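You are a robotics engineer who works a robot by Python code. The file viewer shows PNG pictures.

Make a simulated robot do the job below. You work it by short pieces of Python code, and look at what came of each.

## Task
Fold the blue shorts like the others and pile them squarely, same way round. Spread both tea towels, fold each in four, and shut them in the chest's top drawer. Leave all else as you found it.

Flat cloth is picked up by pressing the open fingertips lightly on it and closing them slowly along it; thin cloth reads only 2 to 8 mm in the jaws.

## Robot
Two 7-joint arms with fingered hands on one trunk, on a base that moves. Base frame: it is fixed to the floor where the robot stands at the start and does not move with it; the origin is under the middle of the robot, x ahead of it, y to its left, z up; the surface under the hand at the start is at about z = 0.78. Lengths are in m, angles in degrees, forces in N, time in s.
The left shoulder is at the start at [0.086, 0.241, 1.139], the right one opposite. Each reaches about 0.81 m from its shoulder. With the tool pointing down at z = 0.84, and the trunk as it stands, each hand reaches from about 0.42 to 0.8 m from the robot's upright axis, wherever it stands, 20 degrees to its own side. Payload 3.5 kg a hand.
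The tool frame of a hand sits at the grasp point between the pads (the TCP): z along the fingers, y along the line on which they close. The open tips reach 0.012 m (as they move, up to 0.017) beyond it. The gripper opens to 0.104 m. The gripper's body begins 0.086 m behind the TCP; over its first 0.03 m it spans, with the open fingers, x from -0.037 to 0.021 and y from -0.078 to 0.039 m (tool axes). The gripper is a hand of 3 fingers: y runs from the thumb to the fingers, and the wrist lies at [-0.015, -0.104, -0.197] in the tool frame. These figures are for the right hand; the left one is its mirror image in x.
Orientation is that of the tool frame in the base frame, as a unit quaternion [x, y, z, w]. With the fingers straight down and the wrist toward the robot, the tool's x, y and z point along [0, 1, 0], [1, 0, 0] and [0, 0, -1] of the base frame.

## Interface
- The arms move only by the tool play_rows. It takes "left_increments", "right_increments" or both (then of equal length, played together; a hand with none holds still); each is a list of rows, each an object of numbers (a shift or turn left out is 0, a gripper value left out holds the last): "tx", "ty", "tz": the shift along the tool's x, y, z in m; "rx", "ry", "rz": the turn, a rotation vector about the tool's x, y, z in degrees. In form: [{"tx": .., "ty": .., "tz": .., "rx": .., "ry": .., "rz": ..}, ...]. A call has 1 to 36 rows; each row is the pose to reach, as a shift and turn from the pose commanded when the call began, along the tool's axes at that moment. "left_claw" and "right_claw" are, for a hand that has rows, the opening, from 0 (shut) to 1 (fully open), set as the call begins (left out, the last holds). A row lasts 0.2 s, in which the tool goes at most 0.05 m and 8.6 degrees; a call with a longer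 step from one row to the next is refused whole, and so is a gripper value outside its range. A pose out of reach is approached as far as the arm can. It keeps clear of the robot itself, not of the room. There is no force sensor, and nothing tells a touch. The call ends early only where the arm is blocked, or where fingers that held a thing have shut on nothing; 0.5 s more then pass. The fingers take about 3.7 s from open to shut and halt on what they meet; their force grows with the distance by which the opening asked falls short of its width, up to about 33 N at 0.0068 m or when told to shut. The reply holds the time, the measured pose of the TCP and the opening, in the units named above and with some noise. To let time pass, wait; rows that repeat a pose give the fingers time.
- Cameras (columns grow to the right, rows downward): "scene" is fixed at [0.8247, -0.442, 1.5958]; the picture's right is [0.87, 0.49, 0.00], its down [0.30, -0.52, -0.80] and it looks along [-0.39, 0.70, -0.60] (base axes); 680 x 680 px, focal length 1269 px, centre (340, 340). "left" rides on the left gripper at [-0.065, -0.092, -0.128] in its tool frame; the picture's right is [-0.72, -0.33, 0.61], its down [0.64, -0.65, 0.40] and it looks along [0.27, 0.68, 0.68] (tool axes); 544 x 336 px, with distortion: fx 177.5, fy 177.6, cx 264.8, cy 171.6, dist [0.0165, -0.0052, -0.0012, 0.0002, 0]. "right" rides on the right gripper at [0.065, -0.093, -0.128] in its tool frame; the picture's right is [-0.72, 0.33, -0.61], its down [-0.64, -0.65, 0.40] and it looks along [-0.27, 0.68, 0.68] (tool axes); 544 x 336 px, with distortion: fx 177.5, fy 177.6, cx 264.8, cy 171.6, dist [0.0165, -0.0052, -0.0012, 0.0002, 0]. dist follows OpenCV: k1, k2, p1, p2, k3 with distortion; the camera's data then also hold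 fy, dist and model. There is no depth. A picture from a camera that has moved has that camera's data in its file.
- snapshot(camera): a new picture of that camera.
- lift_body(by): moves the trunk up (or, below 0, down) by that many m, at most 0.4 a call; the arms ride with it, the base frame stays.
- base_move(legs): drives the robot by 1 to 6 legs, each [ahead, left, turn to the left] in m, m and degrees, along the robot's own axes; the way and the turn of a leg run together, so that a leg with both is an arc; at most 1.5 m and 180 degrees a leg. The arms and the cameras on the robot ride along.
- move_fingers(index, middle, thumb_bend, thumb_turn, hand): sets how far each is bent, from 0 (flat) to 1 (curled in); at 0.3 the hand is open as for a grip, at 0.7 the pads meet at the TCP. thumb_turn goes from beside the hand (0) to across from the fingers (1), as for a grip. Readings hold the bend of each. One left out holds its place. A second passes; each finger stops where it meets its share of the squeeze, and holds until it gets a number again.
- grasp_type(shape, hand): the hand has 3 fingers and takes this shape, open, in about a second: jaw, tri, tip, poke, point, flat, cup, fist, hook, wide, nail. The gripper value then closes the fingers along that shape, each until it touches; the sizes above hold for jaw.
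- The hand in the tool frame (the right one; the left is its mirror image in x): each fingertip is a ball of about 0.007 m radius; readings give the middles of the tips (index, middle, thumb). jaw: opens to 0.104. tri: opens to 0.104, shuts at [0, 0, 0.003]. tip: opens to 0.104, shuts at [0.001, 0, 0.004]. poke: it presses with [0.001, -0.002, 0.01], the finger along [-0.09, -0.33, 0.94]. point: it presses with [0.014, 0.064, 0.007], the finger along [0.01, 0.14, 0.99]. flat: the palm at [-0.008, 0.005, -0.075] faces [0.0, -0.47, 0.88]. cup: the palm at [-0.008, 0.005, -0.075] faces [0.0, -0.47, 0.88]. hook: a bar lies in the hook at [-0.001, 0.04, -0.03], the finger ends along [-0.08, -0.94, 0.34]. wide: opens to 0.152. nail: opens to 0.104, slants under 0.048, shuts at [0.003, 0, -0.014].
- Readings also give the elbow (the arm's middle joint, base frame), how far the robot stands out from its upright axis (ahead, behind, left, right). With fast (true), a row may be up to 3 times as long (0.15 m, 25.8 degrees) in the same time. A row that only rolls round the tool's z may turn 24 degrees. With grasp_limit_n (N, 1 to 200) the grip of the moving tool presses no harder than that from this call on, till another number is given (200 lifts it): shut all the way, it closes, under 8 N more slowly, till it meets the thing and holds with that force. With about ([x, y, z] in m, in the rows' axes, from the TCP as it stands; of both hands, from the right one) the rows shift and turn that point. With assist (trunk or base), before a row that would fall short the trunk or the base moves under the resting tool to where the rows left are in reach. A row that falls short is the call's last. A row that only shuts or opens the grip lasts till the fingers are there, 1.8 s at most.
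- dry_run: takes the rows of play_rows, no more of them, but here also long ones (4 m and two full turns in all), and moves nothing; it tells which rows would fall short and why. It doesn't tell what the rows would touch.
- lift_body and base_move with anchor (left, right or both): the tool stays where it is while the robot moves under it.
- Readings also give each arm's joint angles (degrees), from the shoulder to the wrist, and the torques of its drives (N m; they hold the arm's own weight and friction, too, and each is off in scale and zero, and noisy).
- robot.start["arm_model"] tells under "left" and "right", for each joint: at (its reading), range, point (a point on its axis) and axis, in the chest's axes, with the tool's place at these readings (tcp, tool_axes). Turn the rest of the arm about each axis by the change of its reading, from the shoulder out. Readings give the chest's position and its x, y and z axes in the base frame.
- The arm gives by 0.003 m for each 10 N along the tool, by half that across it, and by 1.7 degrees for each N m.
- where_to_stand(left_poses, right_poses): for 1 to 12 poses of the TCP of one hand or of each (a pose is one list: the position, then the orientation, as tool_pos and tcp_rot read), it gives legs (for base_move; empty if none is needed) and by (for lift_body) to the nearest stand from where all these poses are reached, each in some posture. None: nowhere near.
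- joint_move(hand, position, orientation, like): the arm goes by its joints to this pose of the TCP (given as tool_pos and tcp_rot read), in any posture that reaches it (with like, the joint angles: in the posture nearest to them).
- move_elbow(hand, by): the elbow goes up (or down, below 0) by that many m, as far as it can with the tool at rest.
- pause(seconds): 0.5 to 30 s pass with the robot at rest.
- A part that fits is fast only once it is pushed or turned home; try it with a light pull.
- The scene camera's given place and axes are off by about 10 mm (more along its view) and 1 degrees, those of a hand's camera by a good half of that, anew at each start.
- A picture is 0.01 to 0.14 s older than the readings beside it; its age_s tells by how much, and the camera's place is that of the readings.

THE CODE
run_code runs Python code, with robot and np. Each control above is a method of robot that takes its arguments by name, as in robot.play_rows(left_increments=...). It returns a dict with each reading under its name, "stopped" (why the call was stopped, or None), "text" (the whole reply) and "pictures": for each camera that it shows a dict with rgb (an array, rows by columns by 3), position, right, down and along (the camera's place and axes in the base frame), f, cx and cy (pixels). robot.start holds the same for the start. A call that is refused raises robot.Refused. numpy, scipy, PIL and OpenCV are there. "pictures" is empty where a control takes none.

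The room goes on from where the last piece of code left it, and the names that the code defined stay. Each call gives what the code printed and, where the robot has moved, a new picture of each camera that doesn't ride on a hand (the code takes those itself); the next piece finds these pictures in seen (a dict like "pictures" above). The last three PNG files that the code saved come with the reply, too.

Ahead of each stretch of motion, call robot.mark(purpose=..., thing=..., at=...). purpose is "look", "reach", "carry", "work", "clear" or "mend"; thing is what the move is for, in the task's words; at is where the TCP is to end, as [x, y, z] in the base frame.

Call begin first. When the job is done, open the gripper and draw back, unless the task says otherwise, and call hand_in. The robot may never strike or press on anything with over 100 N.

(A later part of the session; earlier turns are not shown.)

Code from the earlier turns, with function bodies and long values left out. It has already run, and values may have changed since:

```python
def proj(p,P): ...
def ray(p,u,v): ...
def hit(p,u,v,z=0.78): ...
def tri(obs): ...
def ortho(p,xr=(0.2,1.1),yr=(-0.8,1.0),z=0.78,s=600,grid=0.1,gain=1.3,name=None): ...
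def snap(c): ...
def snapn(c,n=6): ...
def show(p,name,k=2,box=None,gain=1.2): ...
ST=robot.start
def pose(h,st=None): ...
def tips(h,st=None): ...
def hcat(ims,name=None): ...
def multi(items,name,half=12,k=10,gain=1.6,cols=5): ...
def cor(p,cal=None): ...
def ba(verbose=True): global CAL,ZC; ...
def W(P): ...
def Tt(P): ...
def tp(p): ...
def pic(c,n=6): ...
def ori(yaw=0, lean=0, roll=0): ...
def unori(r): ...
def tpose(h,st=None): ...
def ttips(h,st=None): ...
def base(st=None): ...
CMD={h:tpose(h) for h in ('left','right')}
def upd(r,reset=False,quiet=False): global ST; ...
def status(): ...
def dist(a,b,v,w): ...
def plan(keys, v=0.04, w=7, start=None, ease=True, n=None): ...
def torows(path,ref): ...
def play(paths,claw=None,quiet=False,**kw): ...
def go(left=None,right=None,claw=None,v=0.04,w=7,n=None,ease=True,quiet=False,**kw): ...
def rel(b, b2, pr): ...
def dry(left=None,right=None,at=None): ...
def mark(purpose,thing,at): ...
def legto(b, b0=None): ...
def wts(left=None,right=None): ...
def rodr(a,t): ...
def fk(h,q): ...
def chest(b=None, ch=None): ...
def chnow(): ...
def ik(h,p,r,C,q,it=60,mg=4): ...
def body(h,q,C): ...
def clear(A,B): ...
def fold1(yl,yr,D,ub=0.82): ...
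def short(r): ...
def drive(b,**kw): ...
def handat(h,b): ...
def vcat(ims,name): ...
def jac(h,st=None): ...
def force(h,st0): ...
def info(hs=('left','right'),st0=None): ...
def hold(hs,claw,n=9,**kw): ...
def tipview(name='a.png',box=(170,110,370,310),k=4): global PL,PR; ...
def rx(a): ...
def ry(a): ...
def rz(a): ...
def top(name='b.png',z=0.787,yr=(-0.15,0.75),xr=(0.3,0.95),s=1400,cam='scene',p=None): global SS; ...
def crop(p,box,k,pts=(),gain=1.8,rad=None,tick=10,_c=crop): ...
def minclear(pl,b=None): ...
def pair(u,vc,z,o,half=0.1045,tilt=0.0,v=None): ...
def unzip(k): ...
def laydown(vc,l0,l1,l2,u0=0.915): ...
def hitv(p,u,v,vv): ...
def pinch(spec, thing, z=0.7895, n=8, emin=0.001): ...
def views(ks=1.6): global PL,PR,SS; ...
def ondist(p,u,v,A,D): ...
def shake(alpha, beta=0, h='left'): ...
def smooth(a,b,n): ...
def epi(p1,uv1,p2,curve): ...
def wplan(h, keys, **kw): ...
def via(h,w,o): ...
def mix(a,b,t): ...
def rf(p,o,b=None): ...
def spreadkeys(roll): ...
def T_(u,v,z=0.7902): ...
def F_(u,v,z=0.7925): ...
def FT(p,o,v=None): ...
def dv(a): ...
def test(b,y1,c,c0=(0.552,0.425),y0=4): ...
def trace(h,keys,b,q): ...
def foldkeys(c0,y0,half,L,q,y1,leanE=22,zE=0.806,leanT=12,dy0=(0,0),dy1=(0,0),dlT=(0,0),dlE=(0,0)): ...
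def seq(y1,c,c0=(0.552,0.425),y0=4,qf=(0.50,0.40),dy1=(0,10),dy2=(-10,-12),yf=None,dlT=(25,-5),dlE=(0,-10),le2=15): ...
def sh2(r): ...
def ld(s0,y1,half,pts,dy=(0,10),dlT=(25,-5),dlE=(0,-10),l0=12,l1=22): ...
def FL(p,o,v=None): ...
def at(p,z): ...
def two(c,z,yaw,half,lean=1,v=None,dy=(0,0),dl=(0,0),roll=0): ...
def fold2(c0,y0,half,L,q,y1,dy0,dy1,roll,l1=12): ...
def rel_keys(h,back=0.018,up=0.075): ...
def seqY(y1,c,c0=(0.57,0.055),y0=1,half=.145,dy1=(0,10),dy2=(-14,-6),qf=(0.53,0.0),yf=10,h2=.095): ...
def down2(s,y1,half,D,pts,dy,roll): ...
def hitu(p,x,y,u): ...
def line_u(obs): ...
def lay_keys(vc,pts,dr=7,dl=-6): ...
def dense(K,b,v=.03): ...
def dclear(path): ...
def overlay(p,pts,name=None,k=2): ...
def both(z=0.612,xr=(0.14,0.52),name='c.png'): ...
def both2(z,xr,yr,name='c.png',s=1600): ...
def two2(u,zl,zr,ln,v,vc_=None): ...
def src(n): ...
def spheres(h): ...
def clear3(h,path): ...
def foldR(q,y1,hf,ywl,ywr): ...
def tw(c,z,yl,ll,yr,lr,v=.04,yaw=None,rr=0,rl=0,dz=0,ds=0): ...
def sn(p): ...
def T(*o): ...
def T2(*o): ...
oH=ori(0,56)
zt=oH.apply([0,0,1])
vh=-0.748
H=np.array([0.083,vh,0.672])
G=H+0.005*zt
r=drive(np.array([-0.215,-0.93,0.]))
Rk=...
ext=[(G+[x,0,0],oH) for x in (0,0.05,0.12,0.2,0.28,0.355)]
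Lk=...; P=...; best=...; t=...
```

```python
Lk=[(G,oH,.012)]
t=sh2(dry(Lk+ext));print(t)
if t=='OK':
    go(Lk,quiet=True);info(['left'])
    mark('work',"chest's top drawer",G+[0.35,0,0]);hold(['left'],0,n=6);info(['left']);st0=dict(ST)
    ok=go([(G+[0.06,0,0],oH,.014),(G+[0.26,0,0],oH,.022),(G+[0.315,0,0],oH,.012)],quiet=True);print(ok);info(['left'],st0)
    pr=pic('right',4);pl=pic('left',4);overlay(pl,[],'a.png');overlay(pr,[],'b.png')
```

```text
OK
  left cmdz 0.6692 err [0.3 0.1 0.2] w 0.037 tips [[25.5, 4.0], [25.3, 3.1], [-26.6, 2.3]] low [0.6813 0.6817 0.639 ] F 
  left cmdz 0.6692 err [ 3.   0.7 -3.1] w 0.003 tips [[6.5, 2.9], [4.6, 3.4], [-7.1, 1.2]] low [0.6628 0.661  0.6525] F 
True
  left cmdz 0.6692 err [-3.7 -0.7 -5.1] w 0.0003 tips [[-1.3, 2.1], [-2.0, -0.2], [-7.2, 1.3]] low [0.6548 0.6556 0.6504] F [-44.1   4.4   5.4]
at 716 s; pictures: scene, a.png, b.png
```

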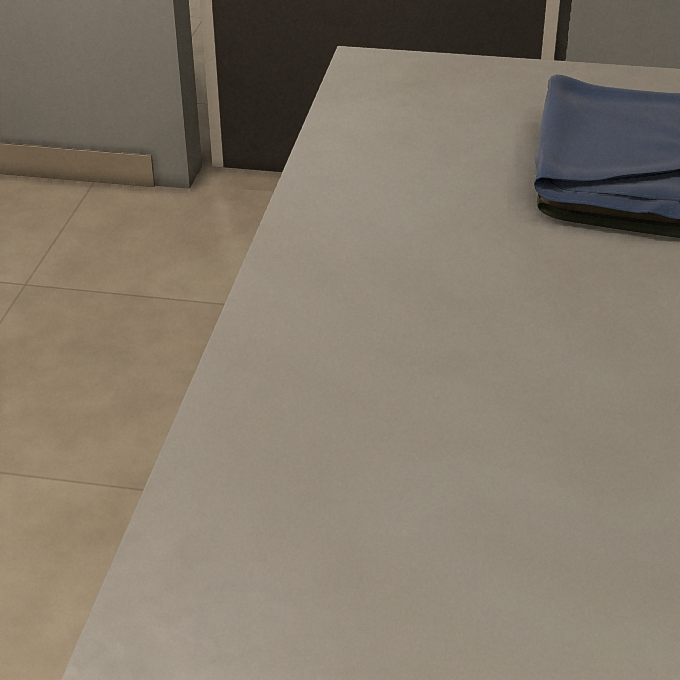

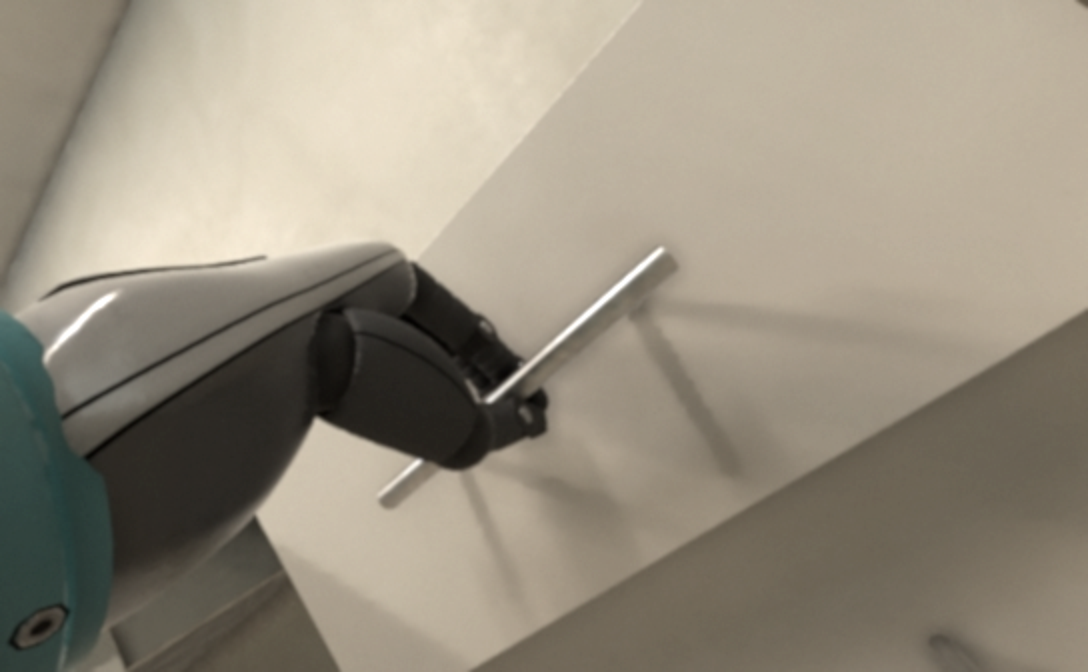

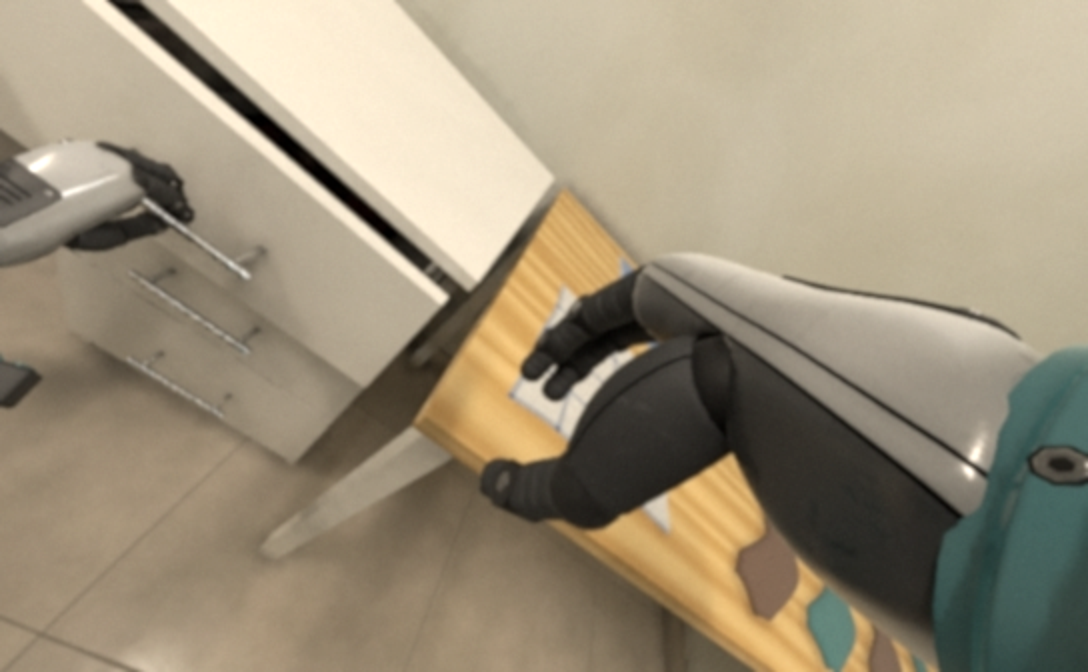

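```python
A=tp(pl);B=tp(pr)
r_=tri([(A,669/2,257/2),(B,249/2,276/2)]);print('bar end',r_)
print('panel corner',hit(B,448/2,299/2,0.771),'tips',ttips('left'))
rem=0.4325-r_[0][0];print(rem)
st1=dict(ST);e0=(tpose('left')[0]-CMD['left'][0]);G1=CMD['left'][0].copy()
ok=go([(G1+[rem-0.004,0,-0.001],oH,.008)],quiet=True);print(ok);info(['left'],st1)
pr=pic('right',4);pl=pic('left',4);A=tp(pl);B=tp(pr);overlay(pl,[],'a.png');crop(pr,(20,0,300,250),4,gain=1.2).save('b.png')
```

```text
bar end (array([ 0.3822, -0.8345,  0.6706]), [array([-2.5,  0.9]), array([0.6, 0.8])])
panel corner [ 0.4352 -0.9904  0.771 ] tips [[ 0.3994 -0.7532  0.6618]
 [ 0.3971 -0.7405  0.6626]
 [ 0.3954 -0.7489  0.6574]]
0.050306647580590835
True
  left cmdz 0.6682 err [-0.6 -0.4 -3.4] w 0.0 tips [[-1.3, 2.1], [-2.0, -0.2], [-7.9, 2.3]] low [0.6555 0.6563 0.65  ] F [ 0.9  0.4 -3.8]
at 718 s; pictures: scene, a.png, b.png
```

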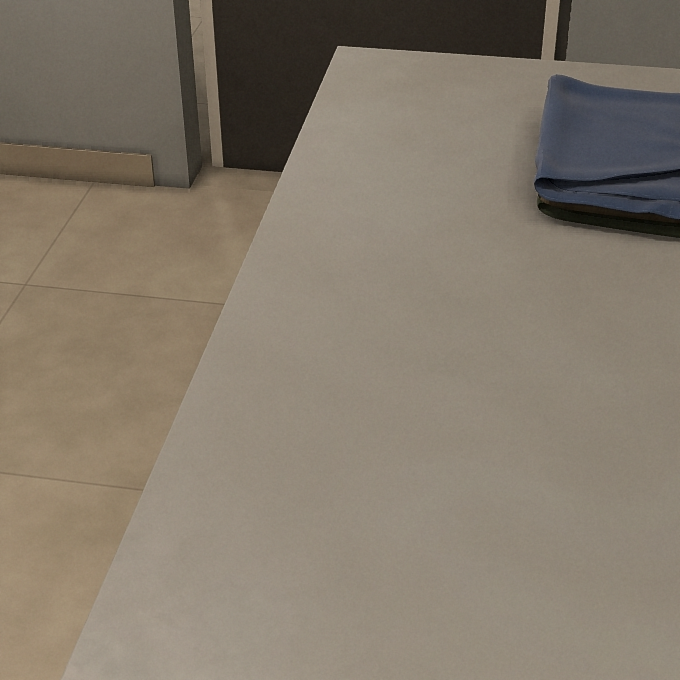

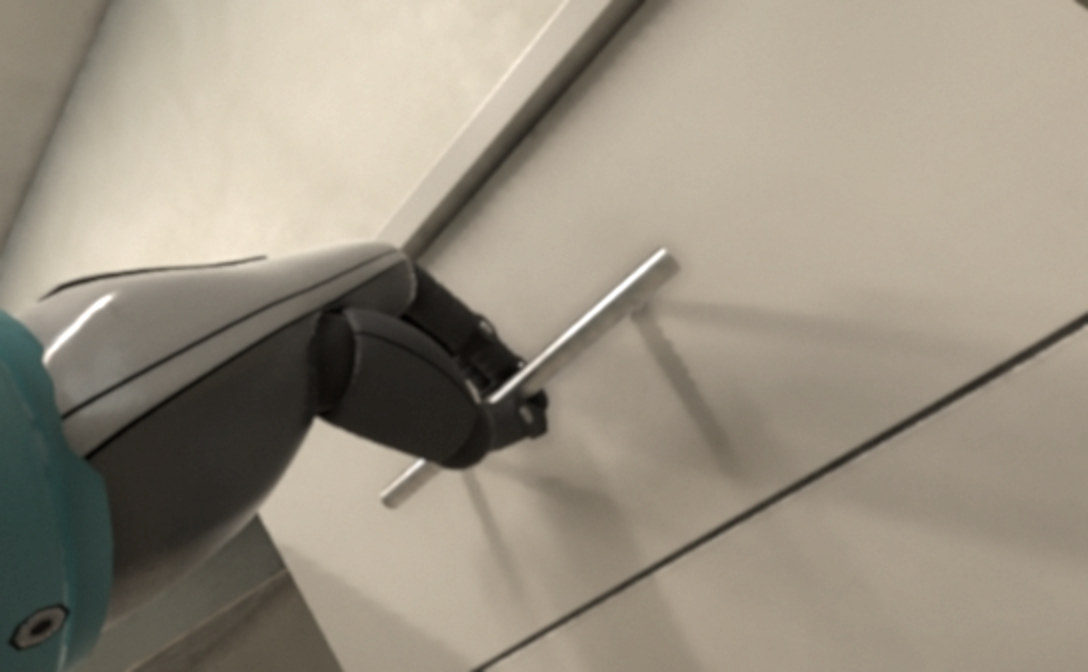

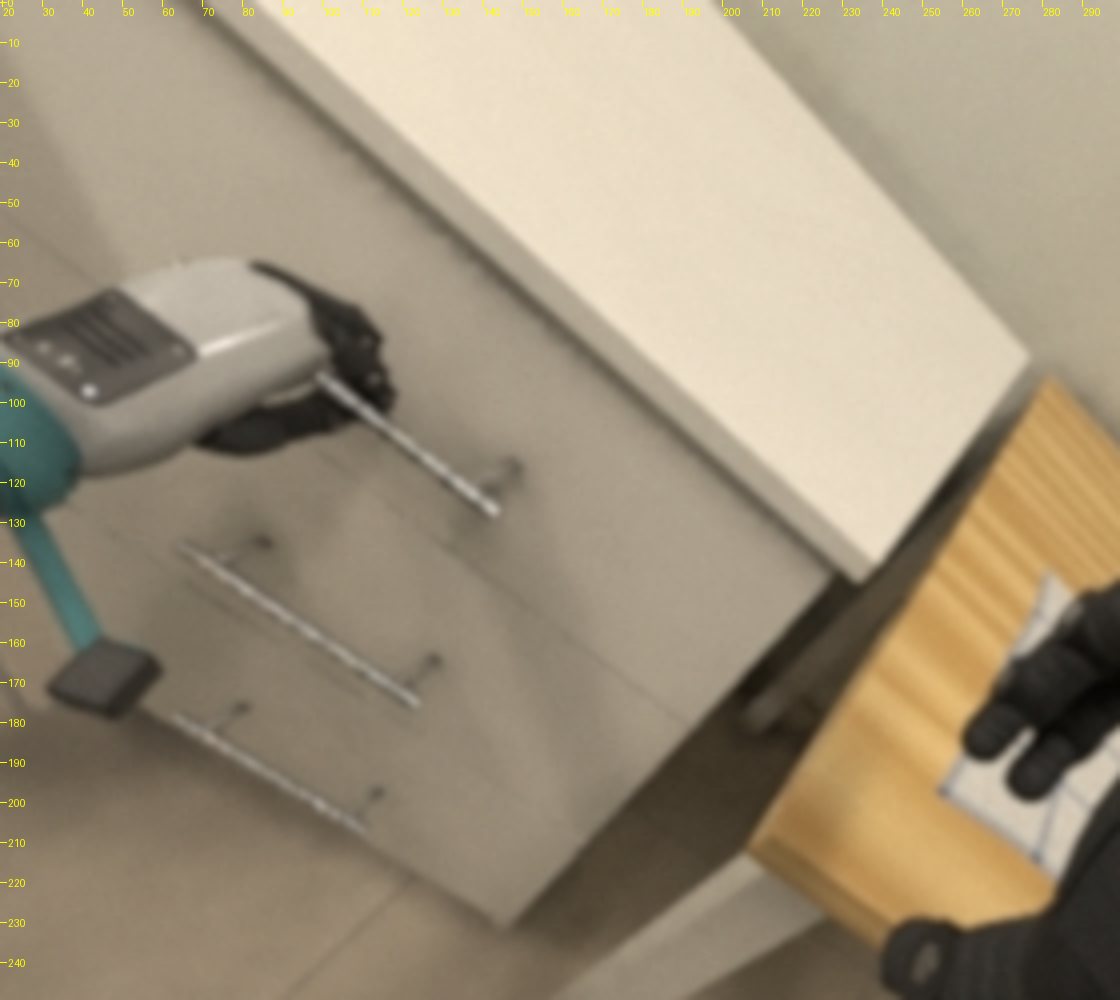

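```python
def barend():
    p=pic('right',8);g=p['rgb'].astype(float).mean(2)[118:134,134:150];return p,g
r_=tri([(A,671/2,258/2),(B,143.5,127.5)]);print('bar end',r_)
p0,g0=barend();st1=dict(ST);G1=CMD['left'][0].copy()
ok=go([(G1+[0.007,0,-0.001],oH,.003)],quiet=True);print(ok);info(['left'],st1)
p1,g1=barend()
import cv2
a=p0['rgb'].mean(2).astype('float32');b=p1['rgb'].mean(2).astype('float32')
for nm,(x0,y0,x1,y1_) in {'top bar':(122,104,158,136),'2nd bar':(104,156,140,188),'panel edge':(196,140,232,176)}.items():
    w=np.eye(2,3,dtype='float32');cc_,w=cv2.findTransformECC(a[y0:y1_,x0:x1],b[y0:y1_,x0:x1],w,cv2.MOTION_TRANSLATION);print(nm,w[:,2].round(2))
hcat([crop(p0,(100,90,240,240),4,gain=1.3),crop(p1,(100,90,240,240),4,gain=1.3)],'b.png')
```

```text
bar end (array([ 0.4324, -0.8344,  0.6708]), [array([-2.8,  0.9]), array([0.6, 0.8])])
True
  left cmdz 0.6672 err [-4.3 -0.5 -2.5] w 0.0 tips [[-1.3, 2.1], [-2.7, -0.2], [-7.9, 2.3]] low [0.6554 0.6556 0.6499] F [-11.3   0.2   2.2]
top bar [ 0.65 -0.23]
2nd bar [-0.    0.01]
panel edge [-0.24  0.24]
at 719 s; pictures: scene, b.png
```

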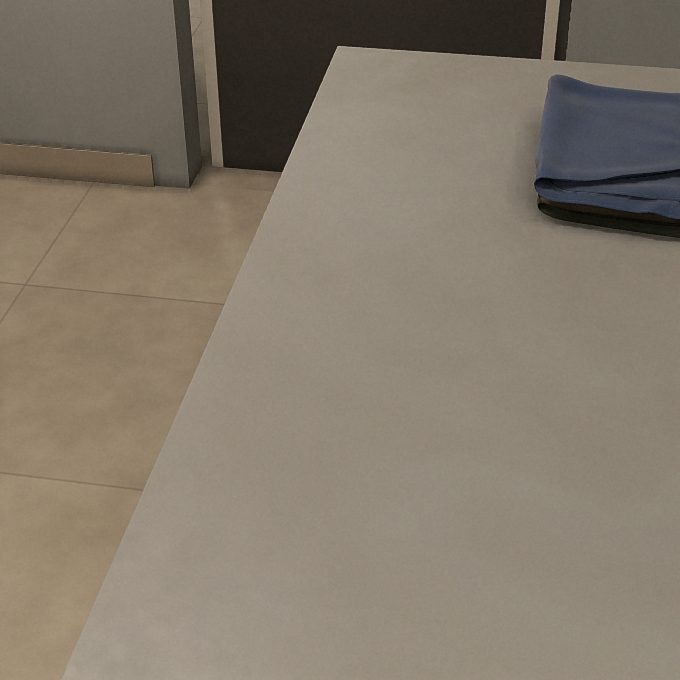

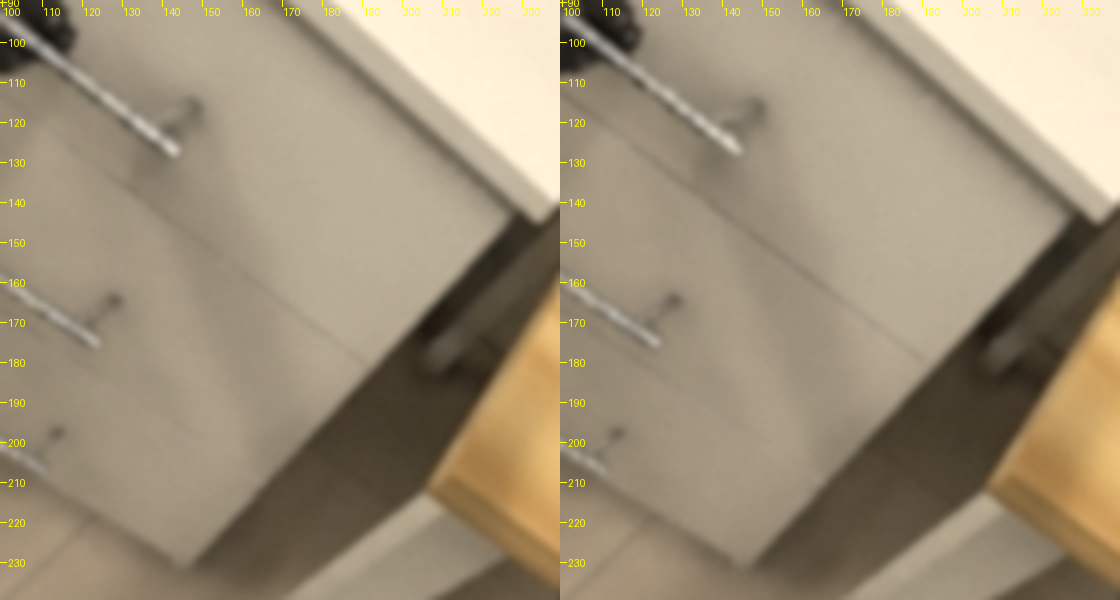

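```python
G2=CMD['left'][0].copy()
Lk1=[(G2-0.010*zt+[-0.002,0,0],oH,.002),(G2-0.05*zt+[0,0,.002],oH,.012)]
P1=plan({'left':Lk1},ease=False)
Lk2=[((0.35,-0.745,0.735),ori(0,50),.025),((0.27,-0.73,0.82),ori(0,32)),((0.25,-0.72,0.88),ori(0,18))]
P2=plan({'left':Lk2},start={'left':P1['left'][-1]})
t=sh2(dry(P1['left']+P2['left']));print(len(P1['left']),len(P2['left']),t)
if t=='OK':
    mark('clear',"chest's top drawer",Lk2[-1][0])
    play(P1,claw={'left':.36},quiet=True);info(['left'])
    P2['right']=[CMD['right']]*len(P2['left'])
    play(P2,claw={'left':1.,'right':1.});
    p2=pic('right',8);pl=pic('left',6);b=p2['rgb'].mean(2).astype('float32');a=p1['rgb'].mean(2).astype('float32')
    for nm,(x0,y0,x1,y1_) in {'top bar':(122,104,158,136),'2nd bar':(104,156,140,188)}.items():
        w=np.eye(2,3,dtype='float32');cc_,w=cv2.findTransformECC(a[y0:y1_,x0:x1],b[y0:y1_,x0:x1],w,cv2.MOTION_TRANSLATION);print(nm,w[:,2].round(2))
    overlay(pl,[],'a.png');overlay(p2,[],'b.png');crop(pic('scene',8),(480,40,680,270),5,gain=1.8,tick=20).save('c.png')
```

```text
10 10 OK
  left cmdz 0.6972 err [-0.2 -0.5  0.7] w 0.039 tips [[26.0, 3.3], [25.6, 3.4], [-26.8, 2.9]] low [0.7106 0.7103 0.6671] F 
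left [ 0.2494 -0.7209  0.8808] [-0.  18.3  0.2] err mm [-0.6 -0.9  0.8] w 0.095 tipz [0.896  0.8959 0.8612] elb [ 0.   -0.44  1.02]
right [ 0.2423 -1.0454  0.912 ] [-0.   7.8 -0. ] err mm [-0.7 -0.4  0. ] w 0.103 tipz [0.9178 0.9153 0.9018] elb [ 0.12 -1.34  1.13]
t 725.0 base [-0.2173 -0.9272 -0.3   ] chest [-0.1505 -0.9256  1.1416]
top bar [-0.1  -0.04]
2nd bar [0.03 0.05]
at 736 s; pictures: scene, a.png, b.png, c.png
```

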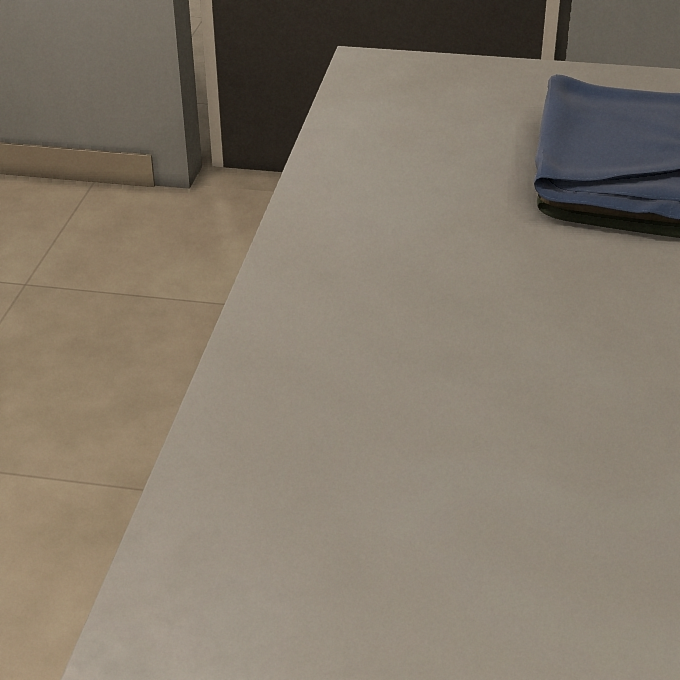

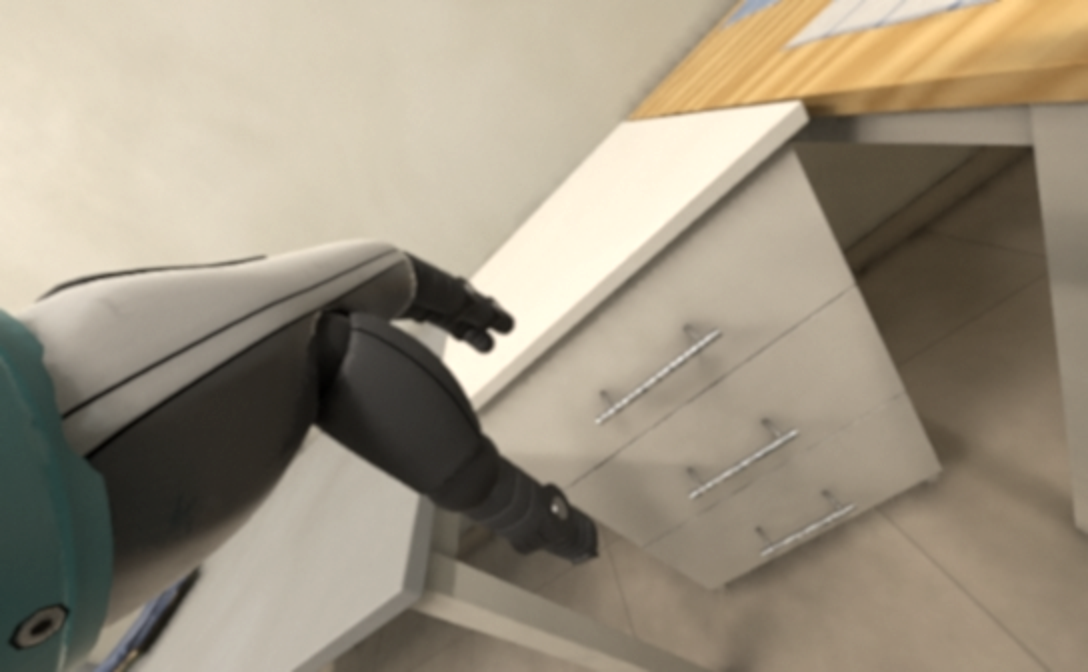

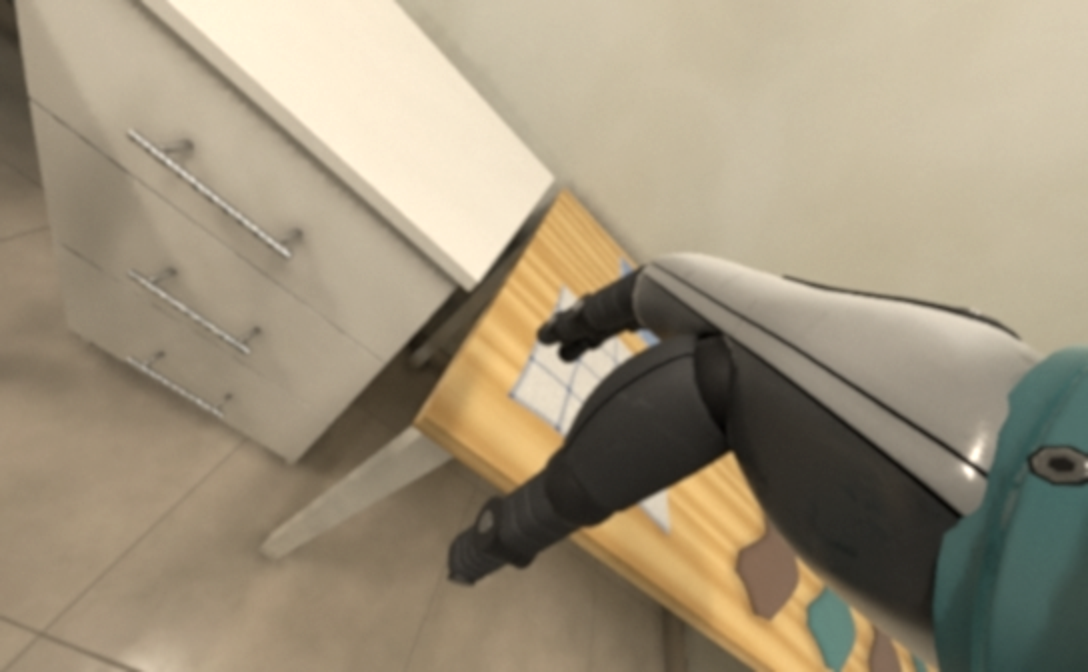

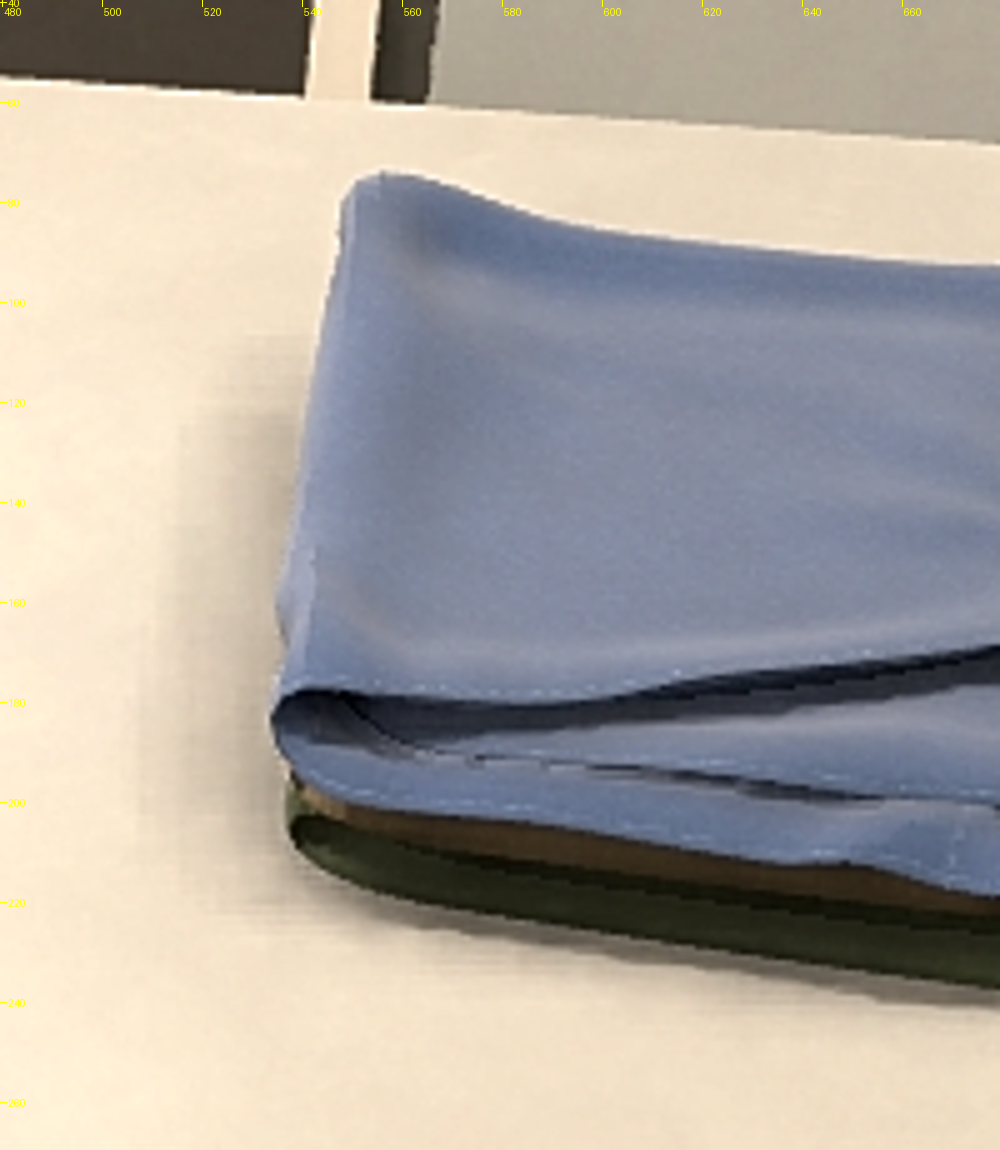

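Request:
hand_in()

```text
Handed in.
```

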